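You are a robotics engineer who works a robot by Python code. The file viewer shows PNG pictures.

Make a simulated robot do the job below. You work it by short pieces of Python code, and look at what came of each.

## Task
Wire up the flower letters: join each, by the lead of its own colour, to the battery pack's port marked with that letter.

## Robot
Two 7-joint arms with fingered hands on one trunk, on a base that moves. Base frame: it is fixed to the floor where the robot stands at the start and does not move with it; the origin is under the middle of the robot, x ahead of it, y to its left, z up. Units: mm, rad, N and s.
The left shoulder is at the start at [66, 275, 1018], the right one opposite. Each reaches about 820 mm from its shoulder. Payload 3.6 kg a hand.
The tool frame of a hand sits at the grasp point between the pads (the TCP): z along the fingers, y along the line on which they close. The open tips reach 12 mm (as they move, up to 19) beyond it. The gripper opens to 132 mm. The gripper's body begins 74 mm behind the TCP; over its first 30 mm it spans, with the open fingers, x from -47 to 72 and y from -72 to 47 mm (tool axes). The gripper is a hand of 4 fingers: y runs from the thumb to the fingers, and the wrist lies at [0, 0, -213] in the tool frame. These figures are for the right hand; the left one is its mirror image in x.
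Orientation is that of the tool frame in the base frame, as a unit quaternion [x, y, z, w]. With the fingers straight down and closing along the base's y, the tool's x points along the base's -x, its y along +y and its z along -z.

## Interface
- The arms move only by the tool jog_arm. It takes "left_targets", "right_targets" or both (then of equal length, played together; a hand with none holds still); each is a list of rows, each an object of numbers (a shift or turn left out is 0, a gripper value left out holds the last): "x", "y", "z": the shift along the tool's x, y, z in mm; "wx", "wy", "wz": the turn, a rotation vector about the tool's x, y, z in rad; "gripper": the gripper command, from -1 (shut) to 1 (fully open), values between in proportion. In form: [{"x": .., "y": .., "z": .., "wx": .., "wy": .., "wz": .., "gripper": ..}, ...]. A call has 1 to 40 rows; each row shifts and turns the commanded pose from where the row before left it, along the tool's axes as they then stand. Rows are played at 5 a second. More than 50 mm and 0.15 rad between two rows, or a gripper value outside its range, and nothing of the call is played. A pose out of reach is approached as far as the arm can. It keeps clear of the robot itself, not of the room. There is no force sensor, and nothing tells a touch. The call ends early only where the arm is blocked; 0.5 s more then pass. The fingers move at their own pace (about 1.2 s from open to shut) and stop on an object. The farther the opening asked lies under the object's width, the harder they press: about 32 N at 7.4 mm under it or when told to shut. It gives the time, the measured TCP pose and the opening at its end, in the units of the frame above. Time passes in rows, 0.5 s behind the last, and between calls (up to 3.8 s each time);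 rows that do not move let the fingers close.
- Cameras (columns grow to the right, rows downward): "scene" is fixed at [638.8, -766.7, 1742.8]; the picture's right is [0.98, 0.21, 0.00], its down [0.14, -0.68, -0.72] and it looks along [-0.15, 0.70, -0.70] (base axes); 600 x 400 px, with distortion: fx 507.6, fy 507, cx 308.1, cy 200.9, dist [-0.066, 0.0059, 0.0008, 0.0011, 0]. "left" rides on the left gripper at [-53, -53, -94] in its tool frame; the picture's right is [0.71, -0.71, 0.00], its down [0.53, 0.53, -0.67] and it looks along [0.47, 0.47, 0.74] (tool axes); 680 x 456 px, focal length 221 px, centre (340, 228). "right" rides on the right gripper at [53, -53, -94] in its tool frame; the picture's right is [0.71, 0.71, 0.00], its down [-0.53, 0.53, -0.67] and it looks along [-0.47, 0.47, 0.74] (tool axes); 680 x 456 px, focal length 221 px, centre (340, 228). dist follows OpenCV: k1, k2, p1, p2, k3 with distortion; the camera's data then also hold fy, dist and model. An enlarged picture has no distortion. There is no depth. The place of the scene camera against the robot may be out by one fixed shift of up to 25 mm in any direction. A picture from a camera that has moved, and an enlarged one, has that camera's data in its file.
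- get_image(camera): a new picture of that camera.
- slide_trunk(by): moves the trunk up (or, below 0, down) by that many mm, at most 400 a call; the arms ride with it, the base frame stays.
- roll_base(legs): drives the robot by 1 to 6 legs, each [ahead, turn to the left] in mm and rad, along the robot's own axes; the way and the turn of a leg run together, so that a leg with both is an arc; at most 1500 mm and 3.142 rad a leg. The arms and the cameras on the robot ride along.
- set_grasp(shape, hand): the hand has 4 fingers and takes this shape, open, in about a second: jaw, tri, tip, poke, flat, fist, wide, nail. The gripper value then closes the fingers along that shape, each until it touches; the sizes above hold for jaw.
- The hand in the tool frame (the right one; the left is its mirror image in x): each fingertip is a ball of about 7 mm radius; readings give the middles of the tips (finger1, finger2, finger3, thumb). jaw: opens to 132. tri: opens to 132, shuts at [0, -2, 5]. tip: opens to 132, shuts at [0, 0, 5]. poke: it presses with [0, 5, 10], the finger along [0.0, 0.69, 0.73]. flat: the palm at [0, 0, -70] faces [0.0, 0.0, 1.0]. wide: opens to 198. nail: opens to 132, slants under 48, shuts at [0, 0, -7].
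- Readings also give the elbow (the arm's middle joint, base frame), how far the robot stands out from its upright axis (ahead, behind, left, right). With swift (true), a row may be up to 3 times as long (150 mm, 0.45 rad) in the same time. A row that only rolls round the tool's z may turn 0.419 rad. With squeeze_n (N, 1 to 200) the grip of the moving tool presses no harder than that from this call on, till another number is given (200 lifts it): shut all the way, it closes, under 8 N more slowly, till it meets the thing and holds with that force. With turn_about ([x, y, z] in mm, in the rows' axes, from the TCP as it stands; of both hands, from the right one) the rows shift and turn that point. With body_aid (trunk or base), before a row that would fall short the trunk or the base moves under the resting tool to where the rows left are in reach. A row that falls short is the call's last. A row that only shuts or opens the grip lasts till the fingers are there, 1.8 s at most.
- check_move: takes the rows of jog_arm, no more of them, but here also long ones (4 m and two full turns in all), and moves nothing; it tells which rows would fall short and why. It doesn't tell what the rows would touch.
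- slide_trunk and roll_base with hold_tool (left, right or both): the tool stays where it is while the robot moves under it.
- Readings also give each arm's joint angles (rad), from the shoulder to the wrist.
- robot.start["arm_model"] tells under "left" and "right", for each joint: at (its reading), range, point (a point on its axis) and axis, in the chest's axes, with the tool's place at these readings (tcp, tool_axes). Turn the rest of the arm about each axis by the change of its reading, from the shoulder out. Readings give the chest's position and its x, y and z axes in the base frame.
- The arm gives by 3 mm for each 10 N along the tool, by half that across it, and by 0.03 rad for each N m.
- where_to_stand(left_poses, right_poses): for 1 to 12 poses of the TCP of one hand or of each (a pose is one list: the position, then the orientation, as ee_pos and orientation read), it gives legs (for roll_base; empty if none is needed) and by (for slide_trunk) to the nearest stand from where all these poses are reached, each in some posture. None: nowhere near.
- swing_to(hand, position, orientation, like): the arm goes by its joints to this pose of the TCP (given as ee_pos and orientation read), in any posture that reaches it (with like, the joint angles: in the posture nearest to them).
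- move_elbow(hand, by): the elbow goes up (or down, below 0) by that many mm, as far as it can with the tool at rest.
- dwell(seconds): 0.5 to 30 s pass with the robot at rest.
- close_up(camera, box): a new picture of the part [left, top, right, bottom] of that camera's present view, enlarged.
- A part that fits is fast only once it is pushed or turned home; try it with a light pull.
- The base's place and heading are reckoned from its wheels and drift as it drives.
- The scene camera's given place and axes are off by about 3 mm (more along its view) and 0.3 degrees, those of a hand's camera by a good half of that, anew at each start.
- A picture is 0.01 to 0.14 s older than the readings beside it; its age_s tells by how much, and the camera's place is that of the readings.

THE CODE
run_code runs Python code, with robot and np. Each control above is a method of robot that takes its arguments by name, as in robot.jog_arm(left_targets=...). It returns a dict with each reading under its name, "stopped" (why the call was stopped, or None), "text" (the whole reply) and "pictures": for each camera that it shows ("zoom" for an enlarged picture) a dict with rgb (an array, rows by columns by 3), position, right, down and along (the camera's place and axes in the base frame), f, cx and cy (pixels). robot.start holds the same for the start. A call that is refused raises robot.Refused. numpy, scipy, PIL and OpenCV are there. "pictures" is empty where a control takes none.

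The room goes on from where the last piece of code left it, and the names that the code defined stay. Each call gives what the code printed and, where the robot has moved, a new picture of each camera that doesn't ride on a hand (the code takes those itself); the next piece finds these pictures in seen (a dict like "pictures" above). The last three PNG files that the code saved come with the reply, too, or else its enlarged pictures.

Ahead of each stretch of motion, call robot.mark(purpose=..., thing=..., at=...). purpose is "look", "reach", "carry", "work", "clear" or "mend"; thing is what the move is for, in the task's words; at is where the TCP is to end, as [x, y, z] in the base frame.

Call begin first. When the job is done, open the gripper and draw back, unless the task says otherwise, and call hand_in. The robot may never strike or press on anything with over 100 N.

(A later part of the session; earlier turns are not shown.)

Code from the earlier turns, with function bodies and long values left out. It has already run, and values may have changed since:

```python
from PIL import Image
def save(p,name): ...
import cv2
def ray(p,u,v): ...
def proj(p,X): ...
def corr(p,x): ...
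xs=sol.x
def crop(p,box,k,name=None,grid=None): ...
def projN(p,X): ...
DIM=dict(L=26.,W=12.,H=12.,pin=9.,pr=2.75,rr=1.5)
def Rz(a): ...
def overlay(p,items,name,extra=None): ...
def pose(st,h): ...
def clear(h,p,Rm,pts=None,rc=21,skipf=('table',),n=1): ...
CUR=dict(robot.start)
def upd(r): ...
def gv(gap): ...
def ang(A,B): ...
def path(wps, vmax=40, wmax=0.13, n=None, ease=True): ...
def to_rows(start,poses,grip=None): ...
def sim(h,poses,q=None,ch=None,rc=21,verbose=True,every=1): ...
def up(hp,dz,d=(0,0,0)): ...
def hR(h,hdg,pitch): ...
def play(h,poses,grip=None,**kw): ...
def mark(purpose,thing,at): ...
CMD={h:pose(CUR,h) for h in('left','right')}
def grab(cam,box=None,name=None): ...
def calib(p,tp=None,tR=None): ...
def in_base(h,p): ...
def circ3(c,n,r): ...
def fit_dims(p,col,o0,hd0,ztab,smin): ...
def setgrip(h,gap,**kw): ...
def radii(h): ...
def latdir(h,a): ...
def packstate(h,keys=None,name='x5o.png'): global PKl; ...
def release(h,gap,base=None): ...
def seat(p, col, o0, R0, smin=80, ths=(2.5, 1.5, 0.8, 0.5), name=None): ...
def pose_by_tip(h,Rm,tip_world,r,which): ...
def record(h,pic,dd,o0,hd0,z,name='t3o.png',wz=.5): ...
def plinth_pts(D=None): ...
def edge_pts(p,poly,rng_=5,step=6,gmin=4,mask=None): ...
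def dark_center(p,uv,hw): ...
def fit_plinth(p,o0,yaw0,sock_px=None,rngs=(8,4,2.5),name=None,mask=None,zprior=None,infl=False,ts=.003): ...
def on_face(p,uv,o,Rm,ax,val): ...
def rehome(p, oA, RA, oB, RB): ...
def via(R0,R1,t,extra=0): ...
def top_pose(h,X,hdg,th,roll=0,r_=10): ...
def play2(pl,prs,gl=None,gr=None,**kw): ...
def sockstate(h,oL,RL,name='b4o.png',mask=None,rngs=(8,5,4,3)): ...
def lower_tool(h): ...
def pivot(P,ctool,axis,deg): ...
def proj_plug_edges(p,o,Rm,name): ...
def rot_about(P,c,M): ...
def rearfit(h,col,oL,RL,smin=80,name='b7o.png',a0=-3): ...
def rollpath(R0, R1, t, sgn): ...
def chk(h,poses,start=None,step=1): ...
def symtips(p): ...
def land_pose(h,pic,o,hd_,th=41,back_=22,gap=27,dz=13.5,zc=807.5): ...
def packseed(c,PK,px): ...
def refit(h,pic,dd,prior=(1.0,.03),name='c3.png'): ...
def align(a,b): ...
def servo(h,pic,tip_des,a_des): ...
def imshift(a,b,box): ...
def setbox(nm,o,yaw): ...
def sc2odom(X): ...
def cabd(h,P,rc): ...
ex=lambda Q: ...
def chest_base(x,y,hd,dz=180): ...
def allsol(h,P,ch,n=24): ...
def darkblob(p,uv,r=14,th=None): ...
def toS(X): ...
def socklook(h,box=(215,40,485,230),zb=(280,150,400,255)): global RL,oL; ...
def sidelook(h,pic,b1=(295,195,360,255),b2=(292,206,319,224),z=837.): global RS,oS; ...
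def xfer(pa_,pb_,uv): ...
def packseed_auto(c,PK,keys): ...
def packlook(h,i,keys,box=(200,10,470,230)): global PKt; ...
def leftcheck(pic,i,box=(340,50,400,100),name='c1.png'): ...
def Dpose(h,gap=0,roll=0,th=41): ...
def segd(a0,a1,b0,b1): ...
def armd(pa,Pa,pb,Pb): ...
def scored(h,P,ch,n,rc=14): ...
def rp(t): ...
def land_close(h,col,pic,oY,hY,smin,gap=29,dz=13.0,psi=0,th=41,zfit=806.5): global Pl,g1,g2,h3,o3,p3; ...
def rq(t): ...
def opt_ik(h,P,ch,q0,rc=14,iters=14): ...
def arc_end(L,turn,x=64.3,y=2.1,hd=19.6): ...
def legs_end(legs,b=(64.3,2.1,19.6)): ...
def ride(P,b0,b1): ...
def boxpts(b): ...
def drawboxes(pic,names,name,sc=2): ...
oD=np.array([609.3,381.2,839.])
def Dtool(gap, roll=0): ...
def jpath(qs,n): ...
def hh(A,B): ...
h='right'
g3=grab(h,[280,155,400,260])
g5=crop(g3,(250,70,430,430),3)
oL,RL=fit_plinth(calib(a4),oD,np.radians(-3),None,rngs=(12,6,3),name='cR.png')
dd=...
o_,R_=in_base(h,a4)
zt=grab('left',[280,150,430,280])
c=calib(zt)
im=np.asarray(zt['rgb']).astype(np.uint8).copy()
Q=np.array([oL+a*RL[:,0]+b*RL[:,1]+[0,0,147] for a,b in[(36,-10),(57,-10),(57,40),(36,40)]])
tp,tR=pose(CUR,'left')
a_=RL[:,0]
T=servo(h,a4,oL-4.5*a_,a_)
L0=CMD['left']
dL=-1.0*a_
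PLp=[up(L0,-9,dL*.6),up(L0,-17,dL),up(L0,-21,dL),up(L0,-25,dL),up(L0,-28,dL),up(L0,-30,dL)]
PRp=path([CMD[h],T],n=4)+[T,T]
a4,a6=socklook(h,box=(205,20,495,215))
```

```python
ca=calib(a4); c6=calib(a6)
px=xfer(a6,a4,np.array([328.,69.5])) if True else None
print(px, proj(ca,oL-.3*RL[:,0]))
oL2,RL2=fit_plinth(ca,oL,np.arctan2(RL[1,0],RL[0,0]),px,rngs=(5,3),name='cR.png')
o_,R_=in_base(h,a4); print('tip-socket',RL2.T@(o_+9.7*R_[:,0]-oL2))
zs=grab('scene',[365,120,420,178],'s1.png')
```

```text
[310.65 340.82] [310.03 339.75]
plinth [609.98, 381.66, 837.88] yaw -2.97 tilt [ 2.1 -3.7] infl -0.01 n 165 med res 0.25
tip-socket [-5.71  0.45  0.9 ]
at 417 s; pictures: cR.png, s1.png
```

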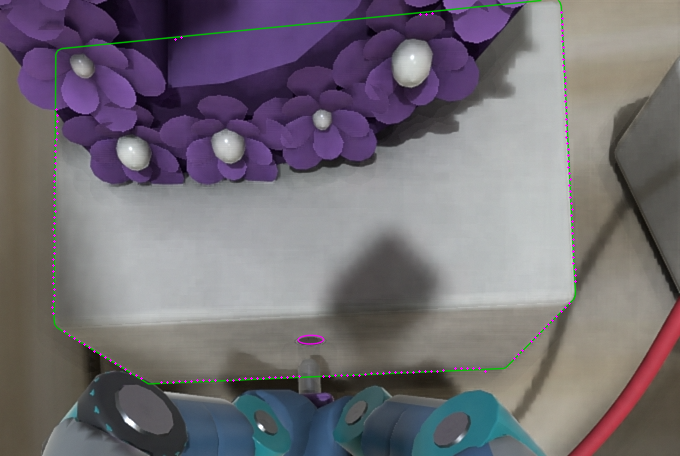

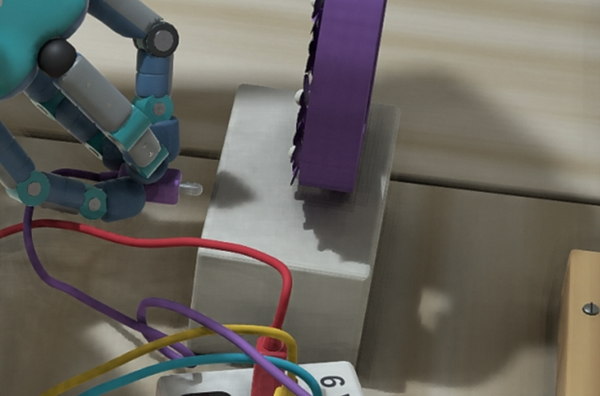

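```python
oL,RL=oL2,Rz(np.arctan2(RL2[1,0],RL2[0,0]))
cs=corr(zs,xs)
# start value from the plinth's top corners in the picture
Zt=837+17.5
def bp(c,u,v,z):
    o,d=ray(c,u,v); return o+d*(z-o[2])/d[2]
C=np.array([bp(cs,*uv,Zt) for uv in[(238,84),(401,108),(370,276),(197,256)]]); print(C.round(1))
oS=np.r_[((C[0]+C[3])/2)[:2],837.]; RS=Rz(np.radians(-2.6))
oS,RS=fit_plinth(cs,oS,np.radians(-2.6),None,rngs=(8,5,3),ts=.001,zprior=837.,name='cR.png')
s2=grab('scene',[368,138,395,156]); o_,R_=in_base(h,a4)
overlay(corr(s2,xs),[(oS+RS@(RL.T@(o_-oL)),RS@RL.T@R_,DIM)],'s1.png',[circ3(oS,RS[:,0],3.3)])
c2=corr(s2,xs); print('px per mm z',proj(c2,oS+[0,0,1])-proj(c2,oS),'x',proj(c2,oS+[1,0,0])-proj(c2,oS))
```

```text
[[607.4 446.2 854.5]
 [677.2 443.8 854.5]
 [673.  328.1 854.5]
 [603.4 326.  854.5]]
plinth [605.14, 389.23, 837.01] yaw -2.16 tilt [-0.01 -0.28] infl 0.01 n 93 med res 0.22
px per mm z [ 0.53 -4.12] x [5.21 0.69]
at 419 s; pictures: cR.png, s1.png
```

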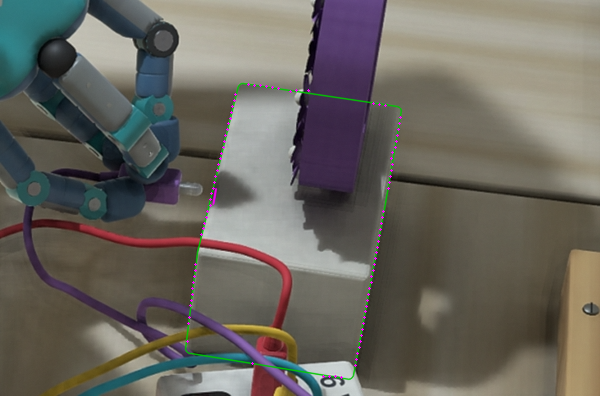

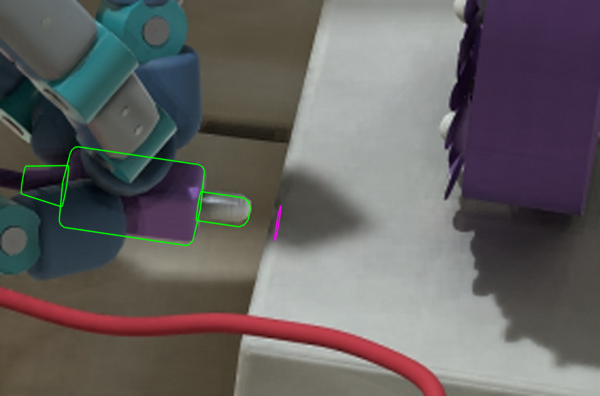

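```python
a_=RL[:,0]; ld=latdir(h,a_); print(ld)
B0=(CMD[h][0]+RL@np.array([0,-.45,-.9]),CMD[h][1]); gap0=5.7
mark('work','push the purple plug into the socket of letter D',B0[0]+a_*(gap0+9.7))
def Pd(d,k=0): return (B0[0]+d*a_+k*ld,B0[1])
r=play(h,[Pd(1.5),Pd(3.5),Pd(5.5),Pd(7.5),Pd(9.5,.1),Pd(11.5,.2)])
a4,a6=socklook(h,box=(205,30,495,225))
s2=grab('scene',[368,138,395,156]); o_,R_=in_base(h,a4)
overlay(corr(s2,xs),[(oS+RS@(RL.T@(o_-oL)),RS@RL.T@R_,DIM)],'s1.png',[circ3(oS,RS[:,0],3.3)])
```

```text
[ 0.    0.05 -1.  ]
6 rows; off [-3.97 -1.11  0.09] rot mrad [5.   0.45 4.43]
stopped: None t 420.8
right [586.3, 380.9, 850.0] [0.833, -0.399, 0.344, -0.17] gap 17.5 
  tips [[2.7, -0.7, -1.5], [-0.1, 12.5, 4.1], [-13.0, -1.1, 4.3], [0.2, -7.0, 1.6]] 
  q [1.625, 0.0, -1.97, 1.065, 1.203, -1.41, -1.492] elbow [520.1, 154.6, 1163.7]
chest [168.5, 44.4, 1179.4] [0.7227, 0.6909, -0.019] [167.9, 44.7, 0.762]
plinth [609.69, 380.98, 839.07] yaw -3.04 tilt [0.2  0.38] infl 0.00 n 123 med res 0.25
tip-socket [ 2.65  0.36 -0.6 ] axis [1.   0.01 0.  ]
at 423 s; pictures: scene, cR.png, c3.png, s1.png
```

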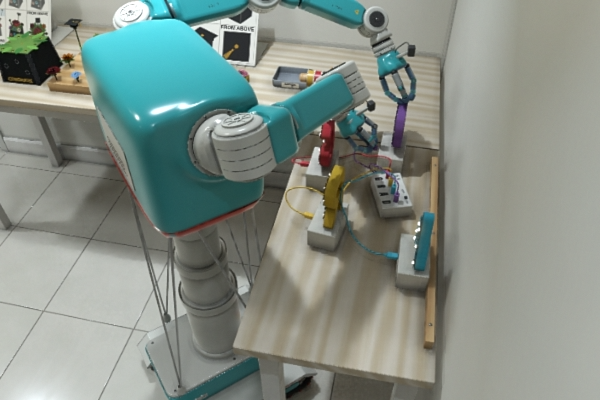

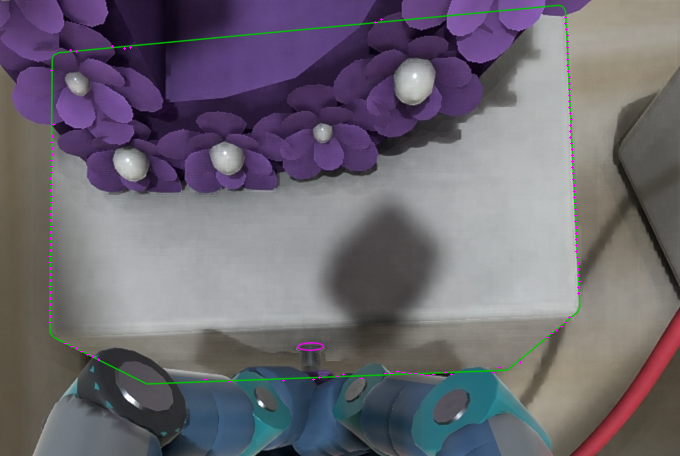

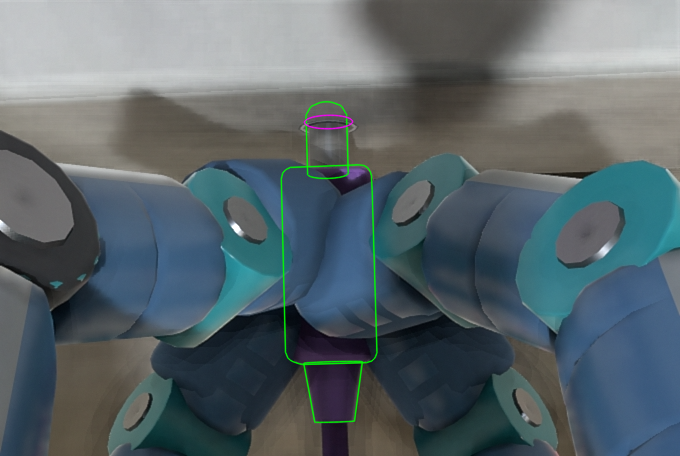

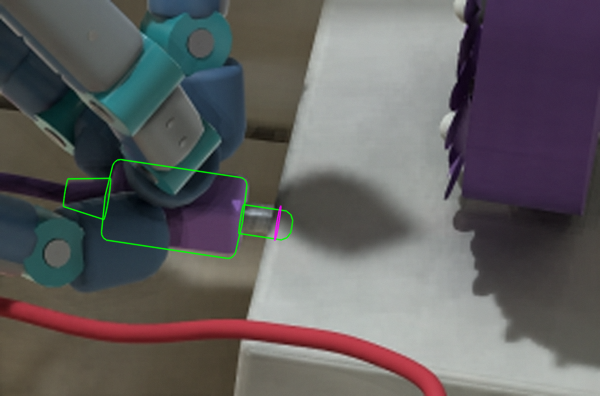

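```python
r=play(h,[Pd(13.5,.3),Pd(15.5,.5),Pd(17.5,.7),Pd(19.5,.9),Pd(21,1.0),Pd(22.4,1.1)])
a4,a6=socklook(h,box=(205,35,495,230))
s2=grab('scene',[368,138,395,156]); o_,R_=in_base(h,a4)
overlay(corr(s2,xs),[(oS+RS@(RL.T@(o_-oL)),RS@RL.T@R_,DIM)],'s1.png',[circ3(oS,RS[:,0],3.3)])
```

```text
6 rows; off [-7.46 -0.5   0.69] rot mrad [6.03 6.49 8.7 ]
stopped: None t 425.9
right [593.7, 381.0, 849.7] [0.835, -0.398, 0.341, -0.17] gap 17.4 
  tips [[2.7, -0.7, -1.5], [-0.1, 12.5, 4.1], [-13.0, -1.1, 4.3], [0.2, -7.0, 1.6]] 
  q [1.623, 0.017, -1.97, 1.066, 1.197, -1.396, -1.503] elbow [522.8, 150.4, 1165.8]
chest [167.5, 43.9, 1178.5] [0.7227, 0.691, -0.0186] [168.0, 44.7, 0.762]
plinth [610.04, 381.47, 838.47] yaw -3.05 tilt [0.19 0.64] infl -0.00 n 105 med res 0.26
tip-socket [ 9.64  0.46 -0.45] axis [ 1.    0.01 -0.01]
at 427 s; pictures: scene, cR.png, c3.png, s1.png
```

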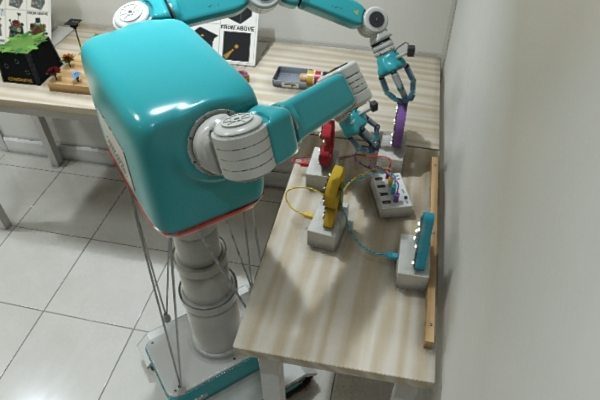

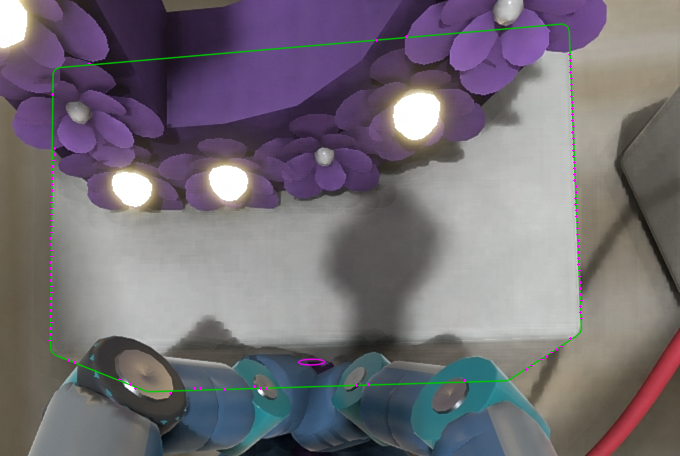

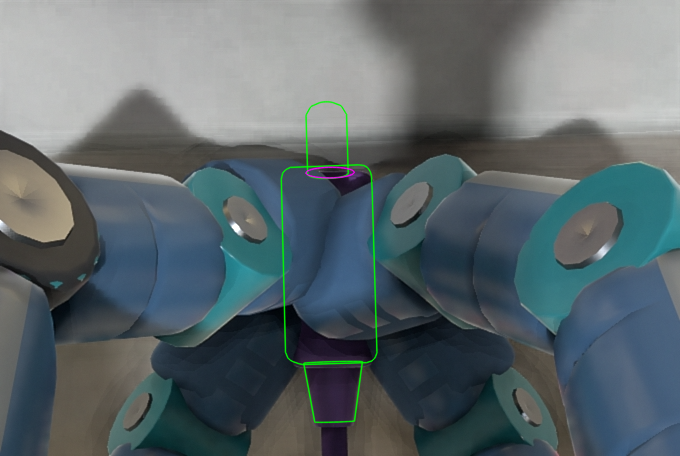

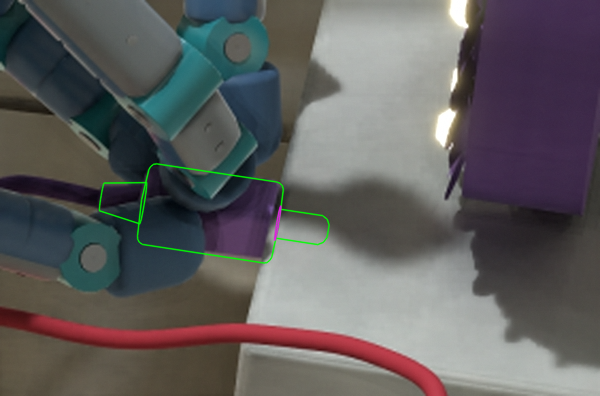

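```python
s3=grab('scene',[374,143,386,153],'s0.png')
r=play(h,[Pd(23.8,1.2)]); 
s4=grab('scene',[374,143,386,153]); a5=grab(h,[280,150,400,255])
r=play(h,[Pd(20,.8),Pd(16.5,.3),Pd(gap0+9.7-1.3,0)])
s5=grab('scene',[374,143,386,153])
a4,a6=socklook(h,box=(205,35,495,230))
ims=[np.asarray(s['rgb']).astype(np.uint8) for s in(s3,s4,s5)]
Image.fromarray(np.hstack(ims)).save('s1.png')
```

```text
1 rows; off [-8.66 -0.53  0.89] rot mrad [3.68 6.96 9.68]
stopped: None t 430.2
right [593.9, 380.9, 849.8] [0.835, -0.397, 0.341, -0.169] gap 17.4 
  tips [[2.7, -0.7, -1.5], [-0.1, 12.5, 4.1], [-13.0, -1.1, 4.3], [0.2, -7.0, 1.6]] 
  q [1.623, 0.019, -1.97, 1.07, 1.197, -1.395, -1.504] elbow [522.8, 150.4, 1165.8]
chest [167.4, 43.9, 1178.4] [0.7226, 0.691, -0.0185] [168.0, 44.7, 0.762]
3 rows; off [ 0.53 -1.37  0.1 ] rot mrad [ 4.42 -3.24  1.3 ]
stopped: None t 431.4
right [593.4, 380.5, 850.2] [0.832, -0.4, 0.346, -0.17] gap 17.0 
  tips [[2.7, -0.7, -1.5], [-0.1, 12.5, 4.1], [-13.0, -1.1, 4.3], [0.2, -7.0, 1.6]] 
  q [1.623, 0.01, -1.97, 1.066, 1.192, -1.408, -1.496] elbow [525.0, 150.9, 1161.8]
chest [168.1, 42.9, 1178.7] [0.7226, 0.691, -0.0192] [168.0, 44.7, 0.762]
plinth [610.11, 381.26, 838.43] yaw -3.08 tilt [-0.1   1.16] infl -0.00 n 100 med res 0.27
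tip-socket [ 9.41 -0.04  0.35] axis [1.   0.01 0.  ]
at 433 s; pictures: scene, cR.png, c3.png, s1.png
```

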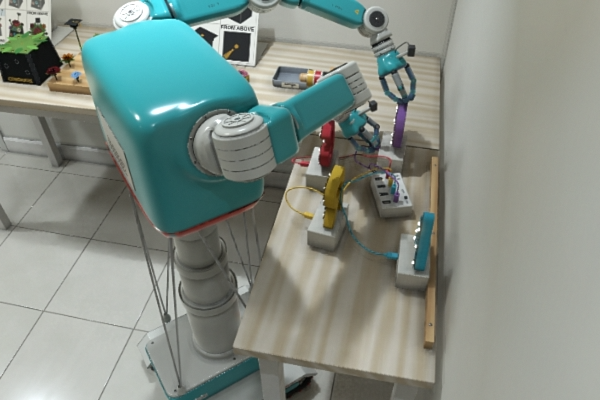

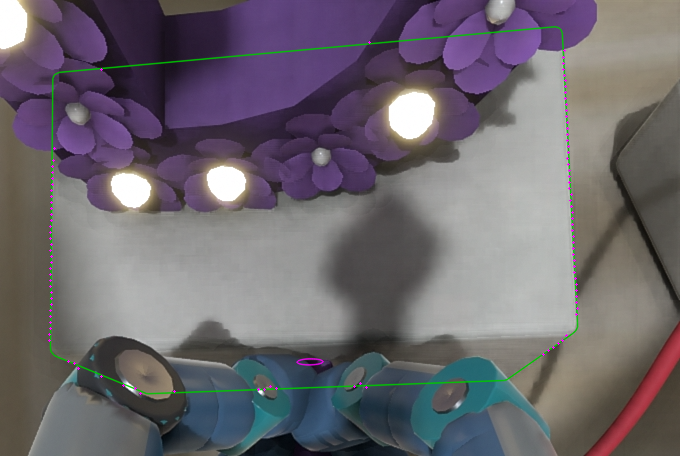

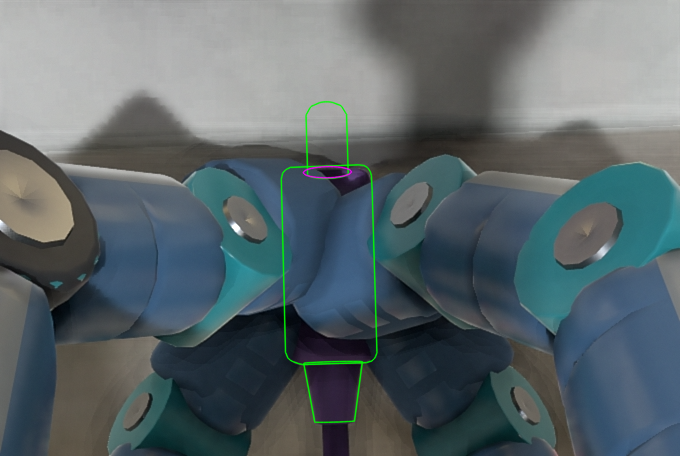

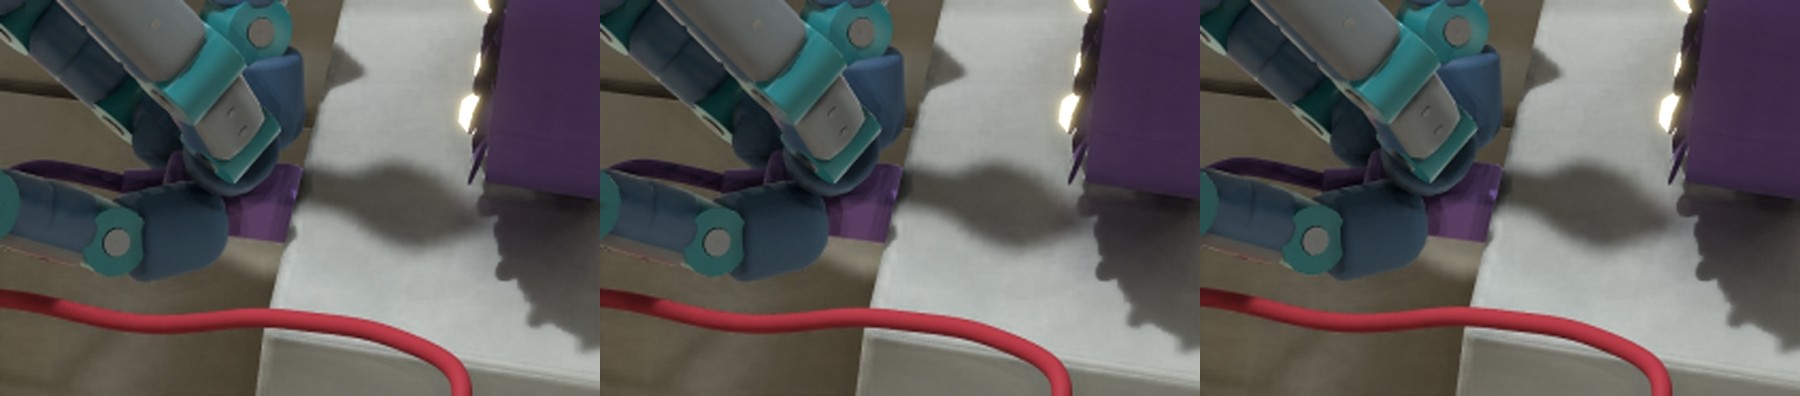

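```python
Pn=Pd(gap0+9.7-0.9,0)
mark('clear','purple plug in the socket of letter D',Pn[0]+[-30,0,170])
r=play(h,[Pn,Pn],[None,gv(27)],squeeze_n=1.5)
print(radii(h))
a6=grab(h,[250,130,430,280],'c3.png'); s5=grab('scene',[368,138,395,156],'s1.png')
```

```text
2 rows; off [-4.77 -0.35 -2.5 ] rot mrad [4.31 0.11 6.1 ]
stopped: None t 434.4
right [588.5, 381.5, 847.6] [0.833, -0.398, 0.344, -0.17] gap 27.6 
  tips [[19.3, 0.8, 5.7], [-0.6, 19.8, 5.5], [-21.0, 0.2, 5.1], [0.1, -18.7, 4.7]] 
  q [1.621, 0.007, -1.969, 1.066, 1.196, -1.407, -1.496] elbow [521.7, 154.2, 1161.5]
chest [167.8, 42.9, 1178.7] [0.7226, 0.691, -0.0191] [167.9, 44.7, 0.762]
[19.3, 19.8, 21.0, 18.7]
at 434 s; pictures: scene, c3.png, s1.png
```

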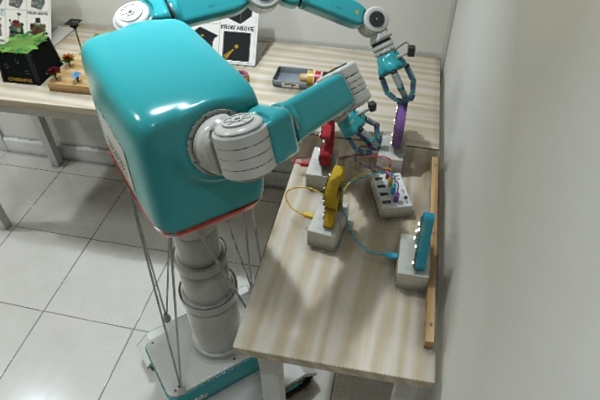

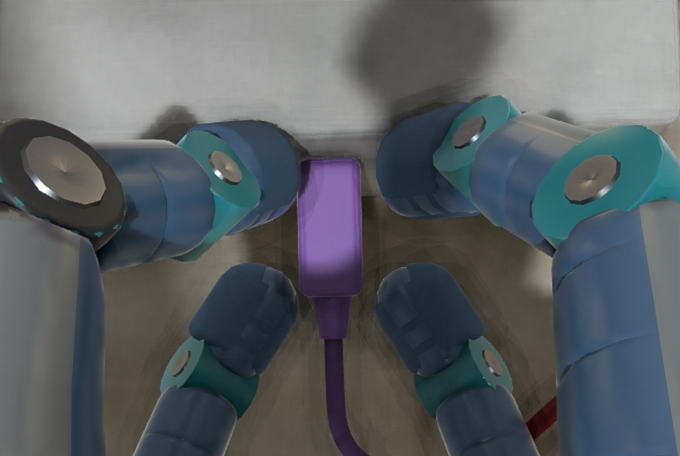

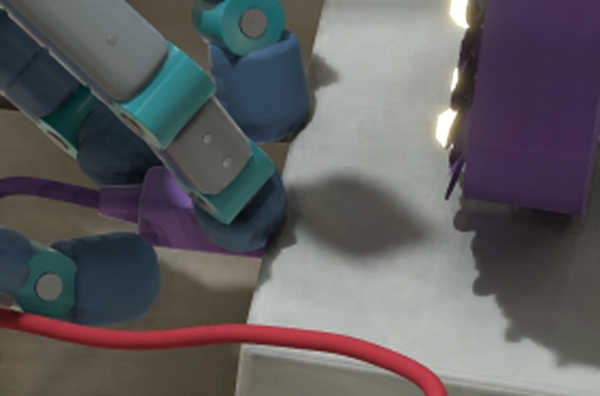

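```python
R0_=CMD['right']; L0=CMD['left']
RE=(np.array([585,215,1110.]),hR('right',-3,62)); LE=(np.array([480,490,1105.]),hR('left',-5,42))
r1=up(R0_,8,-10*a_); r2=up(R0_,20,-22*a_); 
WR=[r2,(np.array([571,381,905.]),R0_[1]),(np.array([574,372,950.]),via(R0_[1],RE[1],.3)),(np.array([583,325,1025.]),via(R0_[1],RE[1],.7)),RE]
PRq=[up(R0_,1,-5*a_),r1,r2,up(r2,5)]+path([up(r2,5)]+WR[1:],vmax=36)
Rm_=hR('left',-30,45)
WL=[up(L0,32),(L0[0]+[-3,25,62],via(L0[1],Rm_,.4)),(np.array([630,478,1075.]),Rm_),LE]
PLq=[L0,up(L0,6),up(L0,16),up(L0,32)]+path(WL,n=len(PRq)-4)
gr=[None]*len(PRq); gl=[None]*len(PLq)
for i,(p,_) in enumerate(PRq):
    if p[2]>1040: gr[i]=1.
for i,(p,_) in enumerate(PLq):
    if p[1]>474 and p[0]<600: gl[i]=1.
q,w=sim('right',PRq,rc=22,every=1); print(w)
for a,b,g,g2_ in zip(PLq,PRq,gl,gr): print(a[0].round(),b[0].round(),g,g2_,hh(a,b),clear('left',*a,rc=12))
r=robot.check_move(left_targets=to_rows(CMD['left'],PLq,gl),right_targets=to_rows(CMD['right'],PRq,gr)); print(r['text'])
```

```text
0 [588.27 382.11 851.1 ] err 0.000 mar 0.39 self 163 elb [ 516.  153. 1160.] (-1.2, 'Dp', 'finger') [1.62, -0.01, -1.97, 1.03, 1.2, -1.41, -1.51]
1 [583.28 382.37 858.1 ] err 0.000 mar 0.40 self 164 elb [ 516.  154. 1166.] (6.4, 'Dp', 'finger') [1.63, -0.0, -1.96, 1.05, 1.21, -1.42, -1.51]
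2 [571.3  382.99 870.1 ] err 0.000 mar 0.40 self 163 elb [ 513.  156. 1175.] (22.9, 'Gl', 'palm') [1.66, -0.01, -1.94, 1.09, 1.23, -1.45, -1.49]
3 [571.3  382.99 875.1 ] err 0.000 mar 0.40 self 164 elb [ 515.  156. 1179.] (22.9, 'Gl', 'palm') [1.67, 0.0, -1.93, 1.1, 1.23, -1.46, -1.49]
4 [571.05 382.4  888.6 ] err 0.000 mar 0.42 self 165 elb [ 518.  155. 1189.] (23.0, 'Gl', 'palm') [1.7, 0.02, -1.92, 1.13, 1.24, -1.47, -1.49]
5 [571.25 379.71 915.47] err 0.000 mar 0.47 self 168 elb [ 526.  151. 1211.] (24.6, 'Gl', 'finger') [1.75, 0.07, -1.89, 1.21, 1.27, -1.5, -1.49]
6 [573.86 372.49 948.33] err 0.000 mar 0.50 self 173 elb [ 546.  138. 1239.] (29.6, 'Gl', 'finger') [1.8, 0.18, -1.82, 1.3, 1.34, -1.5, -1.55]
7 [577.5  359.06 979.  ] err 0.000 mar 0.49 self 176 elb [ 564.  121. 1264.] (32.8, 'Dl', 'finger') [1.85, 0.28, -1.77, 1.4, 1.39, -1.52, -1.58]
8 [ 581.41  340.15 1006.67] err 0.000 mar 0.47 self 179 elb [ 581.  101. 1286.] (35.9, 'Dl', 'finger') [1.89, 0.38, -1.73, 1.5, 1.44, -1.53, -1.6]
9 [ 583.27  318.38 1032.39] err 0.000 mar 0.45 self 181 elb [ 596.   80. 1306.] (52.1, 'Dl', 'finger') [1.92, 0.48, -1.7, 1.61, 1.49, -1.55, -1.61]
10 [ 584.04  294.37 1056.11] err 0.000 mar 0.43 self 186 elb [ 608.   56. 1324.] (76.3, 'Dl', 'finger') [1.95, 0.57, -1.67, 1.71, 1.54, -1.57, -1.62]
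11 [ 584.59  268.23 1077.46] err 0.000 mar 0.41 self 192 elb [ 619.   31. 1339.] (100.8, 'Gl', 'finger') [1.98, 0.67, -1.64, 1.81, 1.59, -1.59, -1.62]
12 [ 584.91  240.18 1096.23] err 0.000 mar 0.39 self 185 elb [ 628.    4. 1352.] (117.6, 'Gl', 'finger') [2.01, 0.76, -1.61, 1.91, 1.63, -1.61, -1.62]
13 [ 584.99  222.52 1106.17] err 0.000 mar 0.38 self 180 elb [ 632.  -13. 1359.] (114.3, 'wall', 'elbow') [2.02, 0.82, -1.6, 1.97, 1.66, -1.62, -1.62]
14 [ 585.  215. 1110.] err 0.000 mar 0.38 self 177 elb [ 634.  -20. 1362.] (112.7, 'wall', 'elbow') [2.03, 0.84, -1.6, 2.0, 1.67, -1.63, -1.62]
(-1.2, 'Dp', 'finger')
[658. 397. 992.] [588. 382. 851.] None None (15, 'finger', 'camera') (-13.7, 'Dl', 'finger')
[658. 397. 998.] [583. 382. 858.] None None (18, 'finger', 'camera') (-7.7, 'Dl', 'finger')
[ 658.  397. 1008.] [571. 383. 870.] None None (26, 'finger', 'camera') (2.3, 'Dl', 'finger')
[ 658.  397. 1024.] [571. 383. 875.] None None (30, 'finger', 'camera') (18.3, 'Dl', 'finger')
[ 658.  403. 1034.] [571. 382. 889.] None None (32, 'finger', 'camera') (27.9, 'Dl', 'finger')
[ 656.  418. 1051.] [571. 380. 915.] None None (36, 'finger', 'camera') (45.2, 'Dl', 'finger')
[ 650.  443. 1063.] [574. 372. 948.] None None (52, 'finger', 'camera') (59.1, 'Dl', 'finger')
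[ 639.  469. 1070.] [578. 359. 979.] None None (69, 'finger', 'camera') (75.0, 'Dl', 'finger')
[ 617.  481. 1081.] [ 581.  340. 1007.] None None (87, 'finger', 'finger') (93.4, 'Dl', 'finger')
[ 589.  485. 1089.] [ 583.  318. 1032.] 1.0 None (98, 'finger', 'finger') (111.7, 'Dl', 'finger')
[ 561.  488. 1095.] [ 584.  294. 1056.] 1.0 1.0 (117, 'finger', 'palm') (131.5, 'Dl', 'finger')
[ 533.  489. 1099.] [ 585.  268. 1077.] 1.0 1.0 (144, 'finger', 'finger') (152.7, 'Dl', 'finger')
[ 504.  490. 1103.] [ 585.  240. 1096.] 1.0 1.0 (174, 'finger', 'finger') (174.1, 'Dl', 'finger')
[ 487.  490. 1104.] [ 585.  223. 1106.] 1.0 1.0 (195, 'finger', 'finger') (187.1, 'Dl', 'finger')
[ 480.  490. 1105.] [ 585.  215. 1110.] 1.0 1.0 (204, 'finger', 'finger') (190.6, 'Gl', 'finger')
every row is in reach
left fingertips at the last pose, as now bent (base frame): [[490.0, 497.0, 1106.0], [479.0, 498.0, 1096.0], [478.0, 483.0, 1096.0], [488.0, 482.0, 1108.0]]
right fingertips at the last pose, as now bent (base frame): [[599.0, 200.0, 1111.0], [574.0, 200.0, 1098.0], [575.0, 229.0, 1098.0], [600.0, 227.0, 1112.0]]
at 434 s; pictures: scene
```

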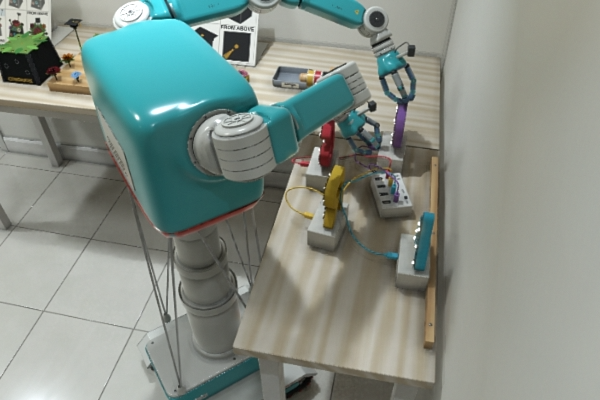

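```python
mark('clear','letter D and its purple lead',RE[0])
r=play2(PLq,PRq,gl,gr)
z1=grab('left',None,'l1.png'); z3=grab('right',None,'r1.png')
z2=grab('scene',[270,90,460,300],'s1.png')
```

```text
left off [1.6 1.  2.3]
right off [-1.4  0.6 -0.2]
stopped: None t 437.9
left [481.6, 491.0, 1107.3] [-0.312, 0.858, -0.172, 0.37] gap 131.9 
  tips [[-72.9, -0.1, 5.9], [0.1, 73.8, 5.0], [72.5, -0.1, 4.6], [-0.2, -73.5, 4.9]] 
  q [2.339, 0.901, -2.414, 1.895, 0.173, 0.063, -1.822] elbow [86.4, 485.2, 1418.7]
right [583.6, 215.6, 1109.8] [0.886, -0.395, 0.225, -0.088] gap 131.3 
  tips [[73.0, 0.2, 5.1], [0.7, 72.1, 5.0], [-73.1, 0.3, 6.0], [0.1, -73.2, 5.0]] 
  q [2.028, 0.846, -1.585, 2.012, 1.663, -1.635, -1.6] elbow [638.3, -21.3, 1360.5]
chest [170.2, 44.3, 1179.5] [0.7227, 0.6909, -0.02] [168.0, 44.7, 0.762]
at 438 s; pictures: scene, l1.png, r1.png, s1.png
```

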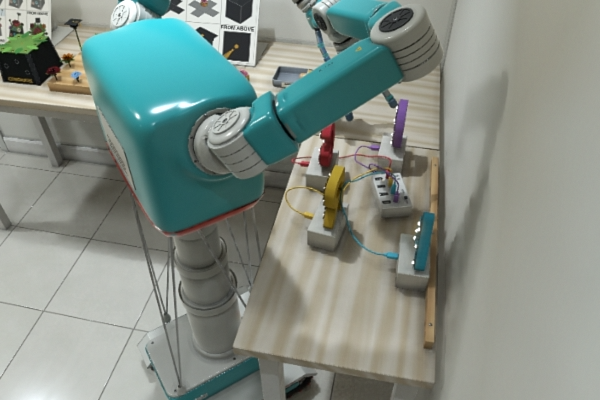

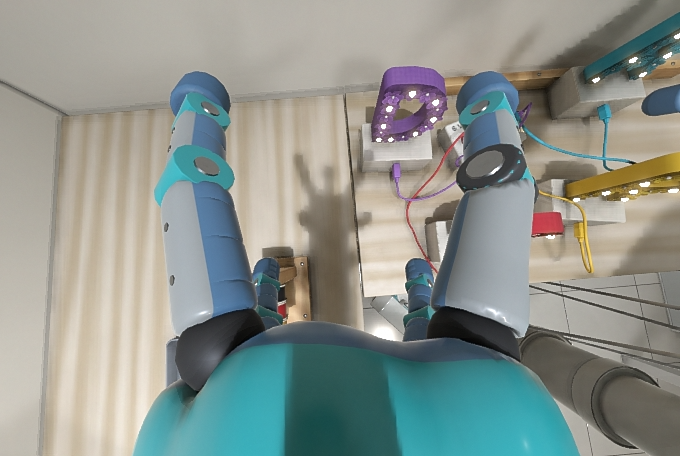

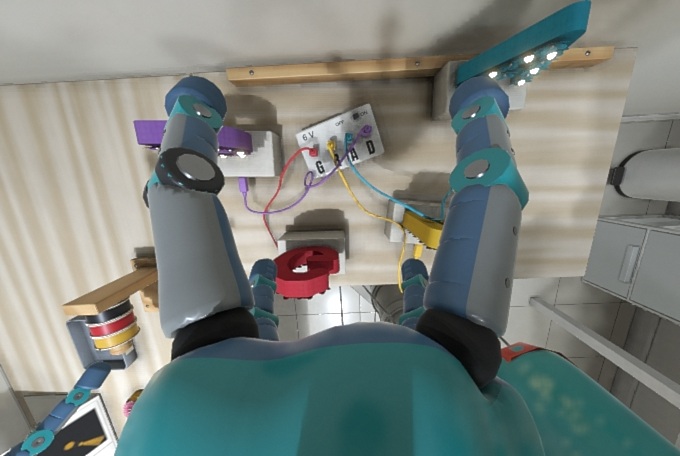

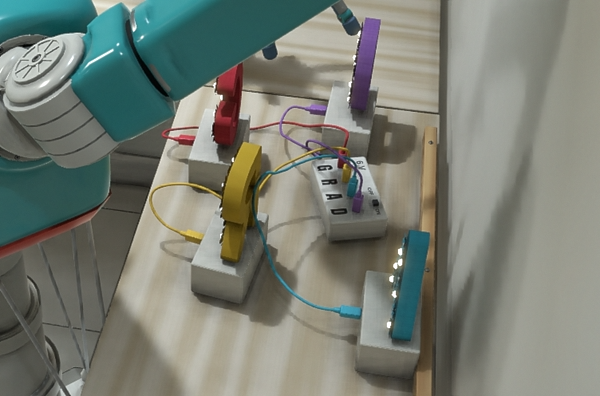

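```python
upd(robot.dwell(seconds=3))
def rgb(p): return np.asarray(p['rgb']).astype(np.uint8)
sk=[rgb(grab('scene',b)) for b in([296,147,340,176],[290,198,334,227],[376,240,420,269],[360,133,404,162])]
Image.fromarray(np.vstack([np.hstack(sk[:2]),np.hstack(sk[2:])])).save('s1.png')
pk=[rgb(grab('scene',[362,160,428,222])),rgb(grab('right',[285,95,395,190]))]
H=max(p.shape[0] for p in pk); Image.fromarray(np.hstack([np.pad(p,((0,H-p.shape[0]),(0,0),(0,0))) for p in pk])).save('r1.png')
lk=[rgb(grab('left',[350,55,470,215])),rgb(grab('left',[500,10,680,280]))]
Image.fromarray(np.hstack(lk)).save('l1.png')
```

```text
at 441 s; pictures: scene, s1.png, r1.png, l1.png
```

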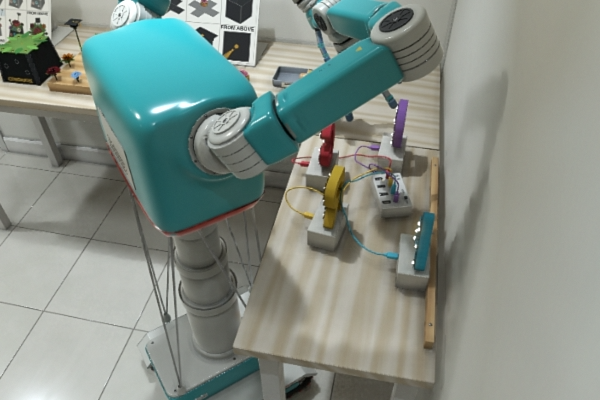

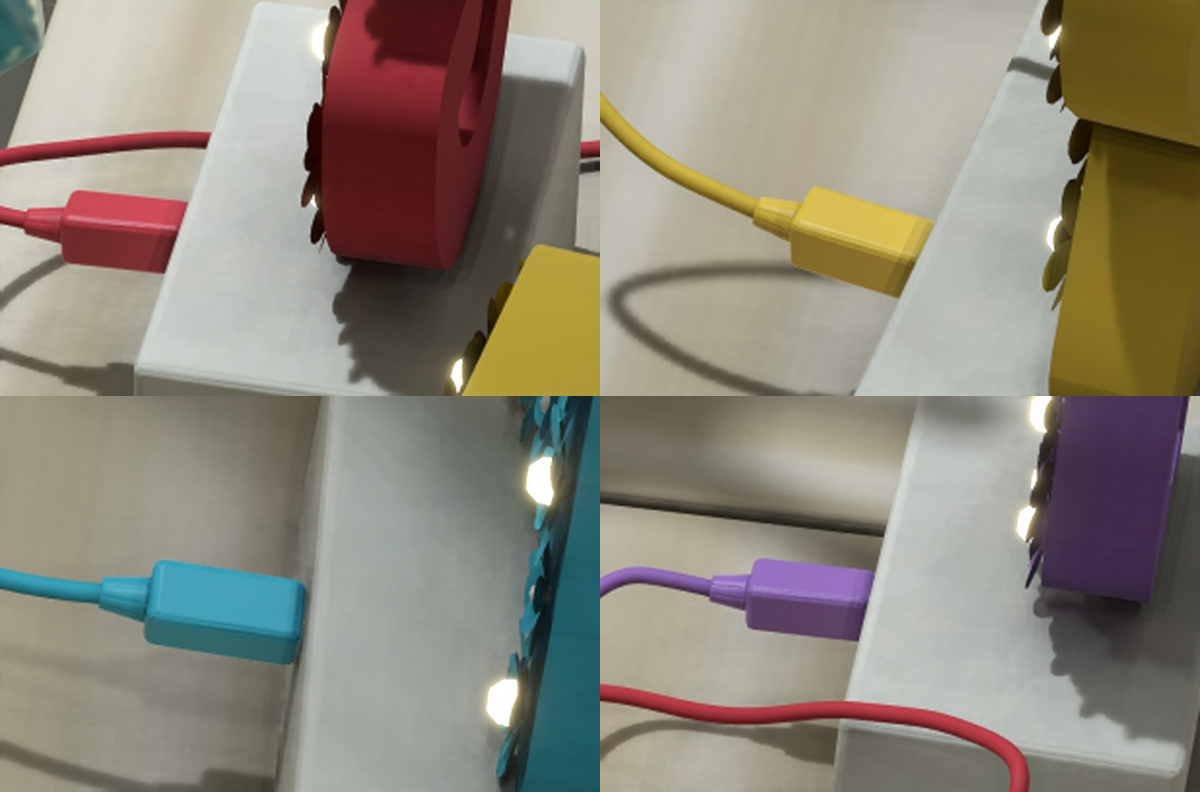

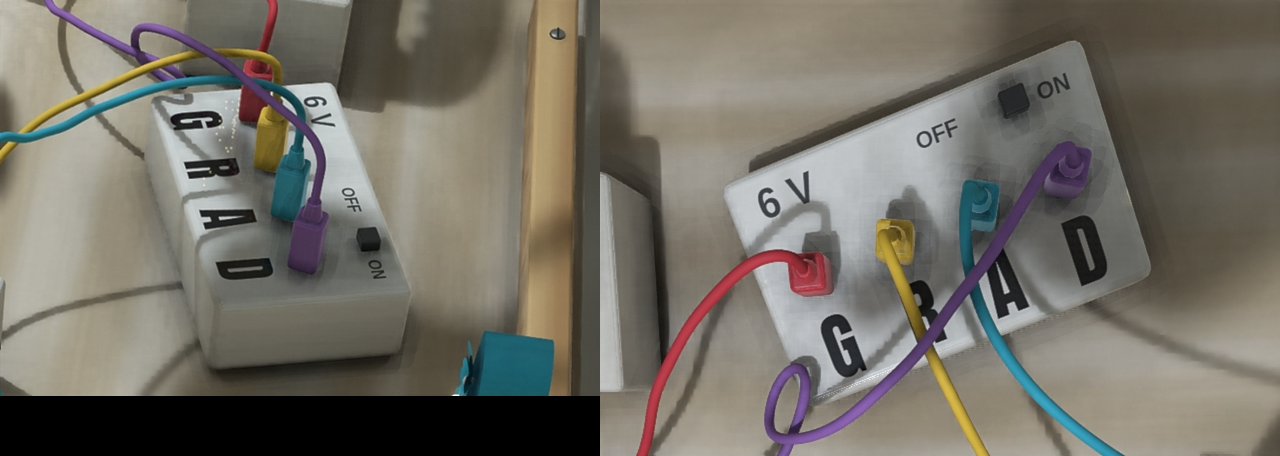

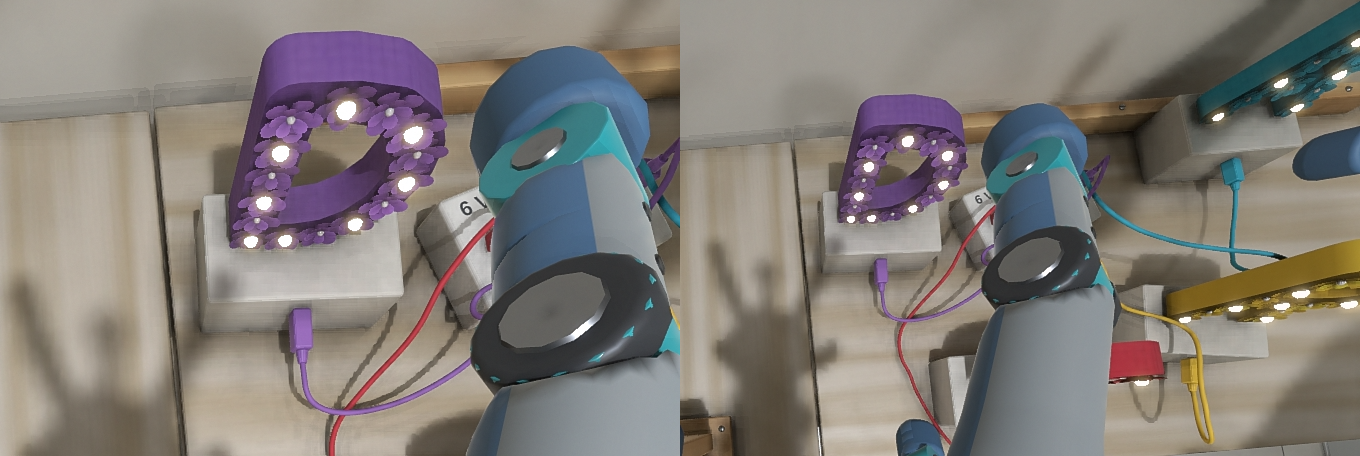

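Request:
hand_in()

```text
Handed in.
```

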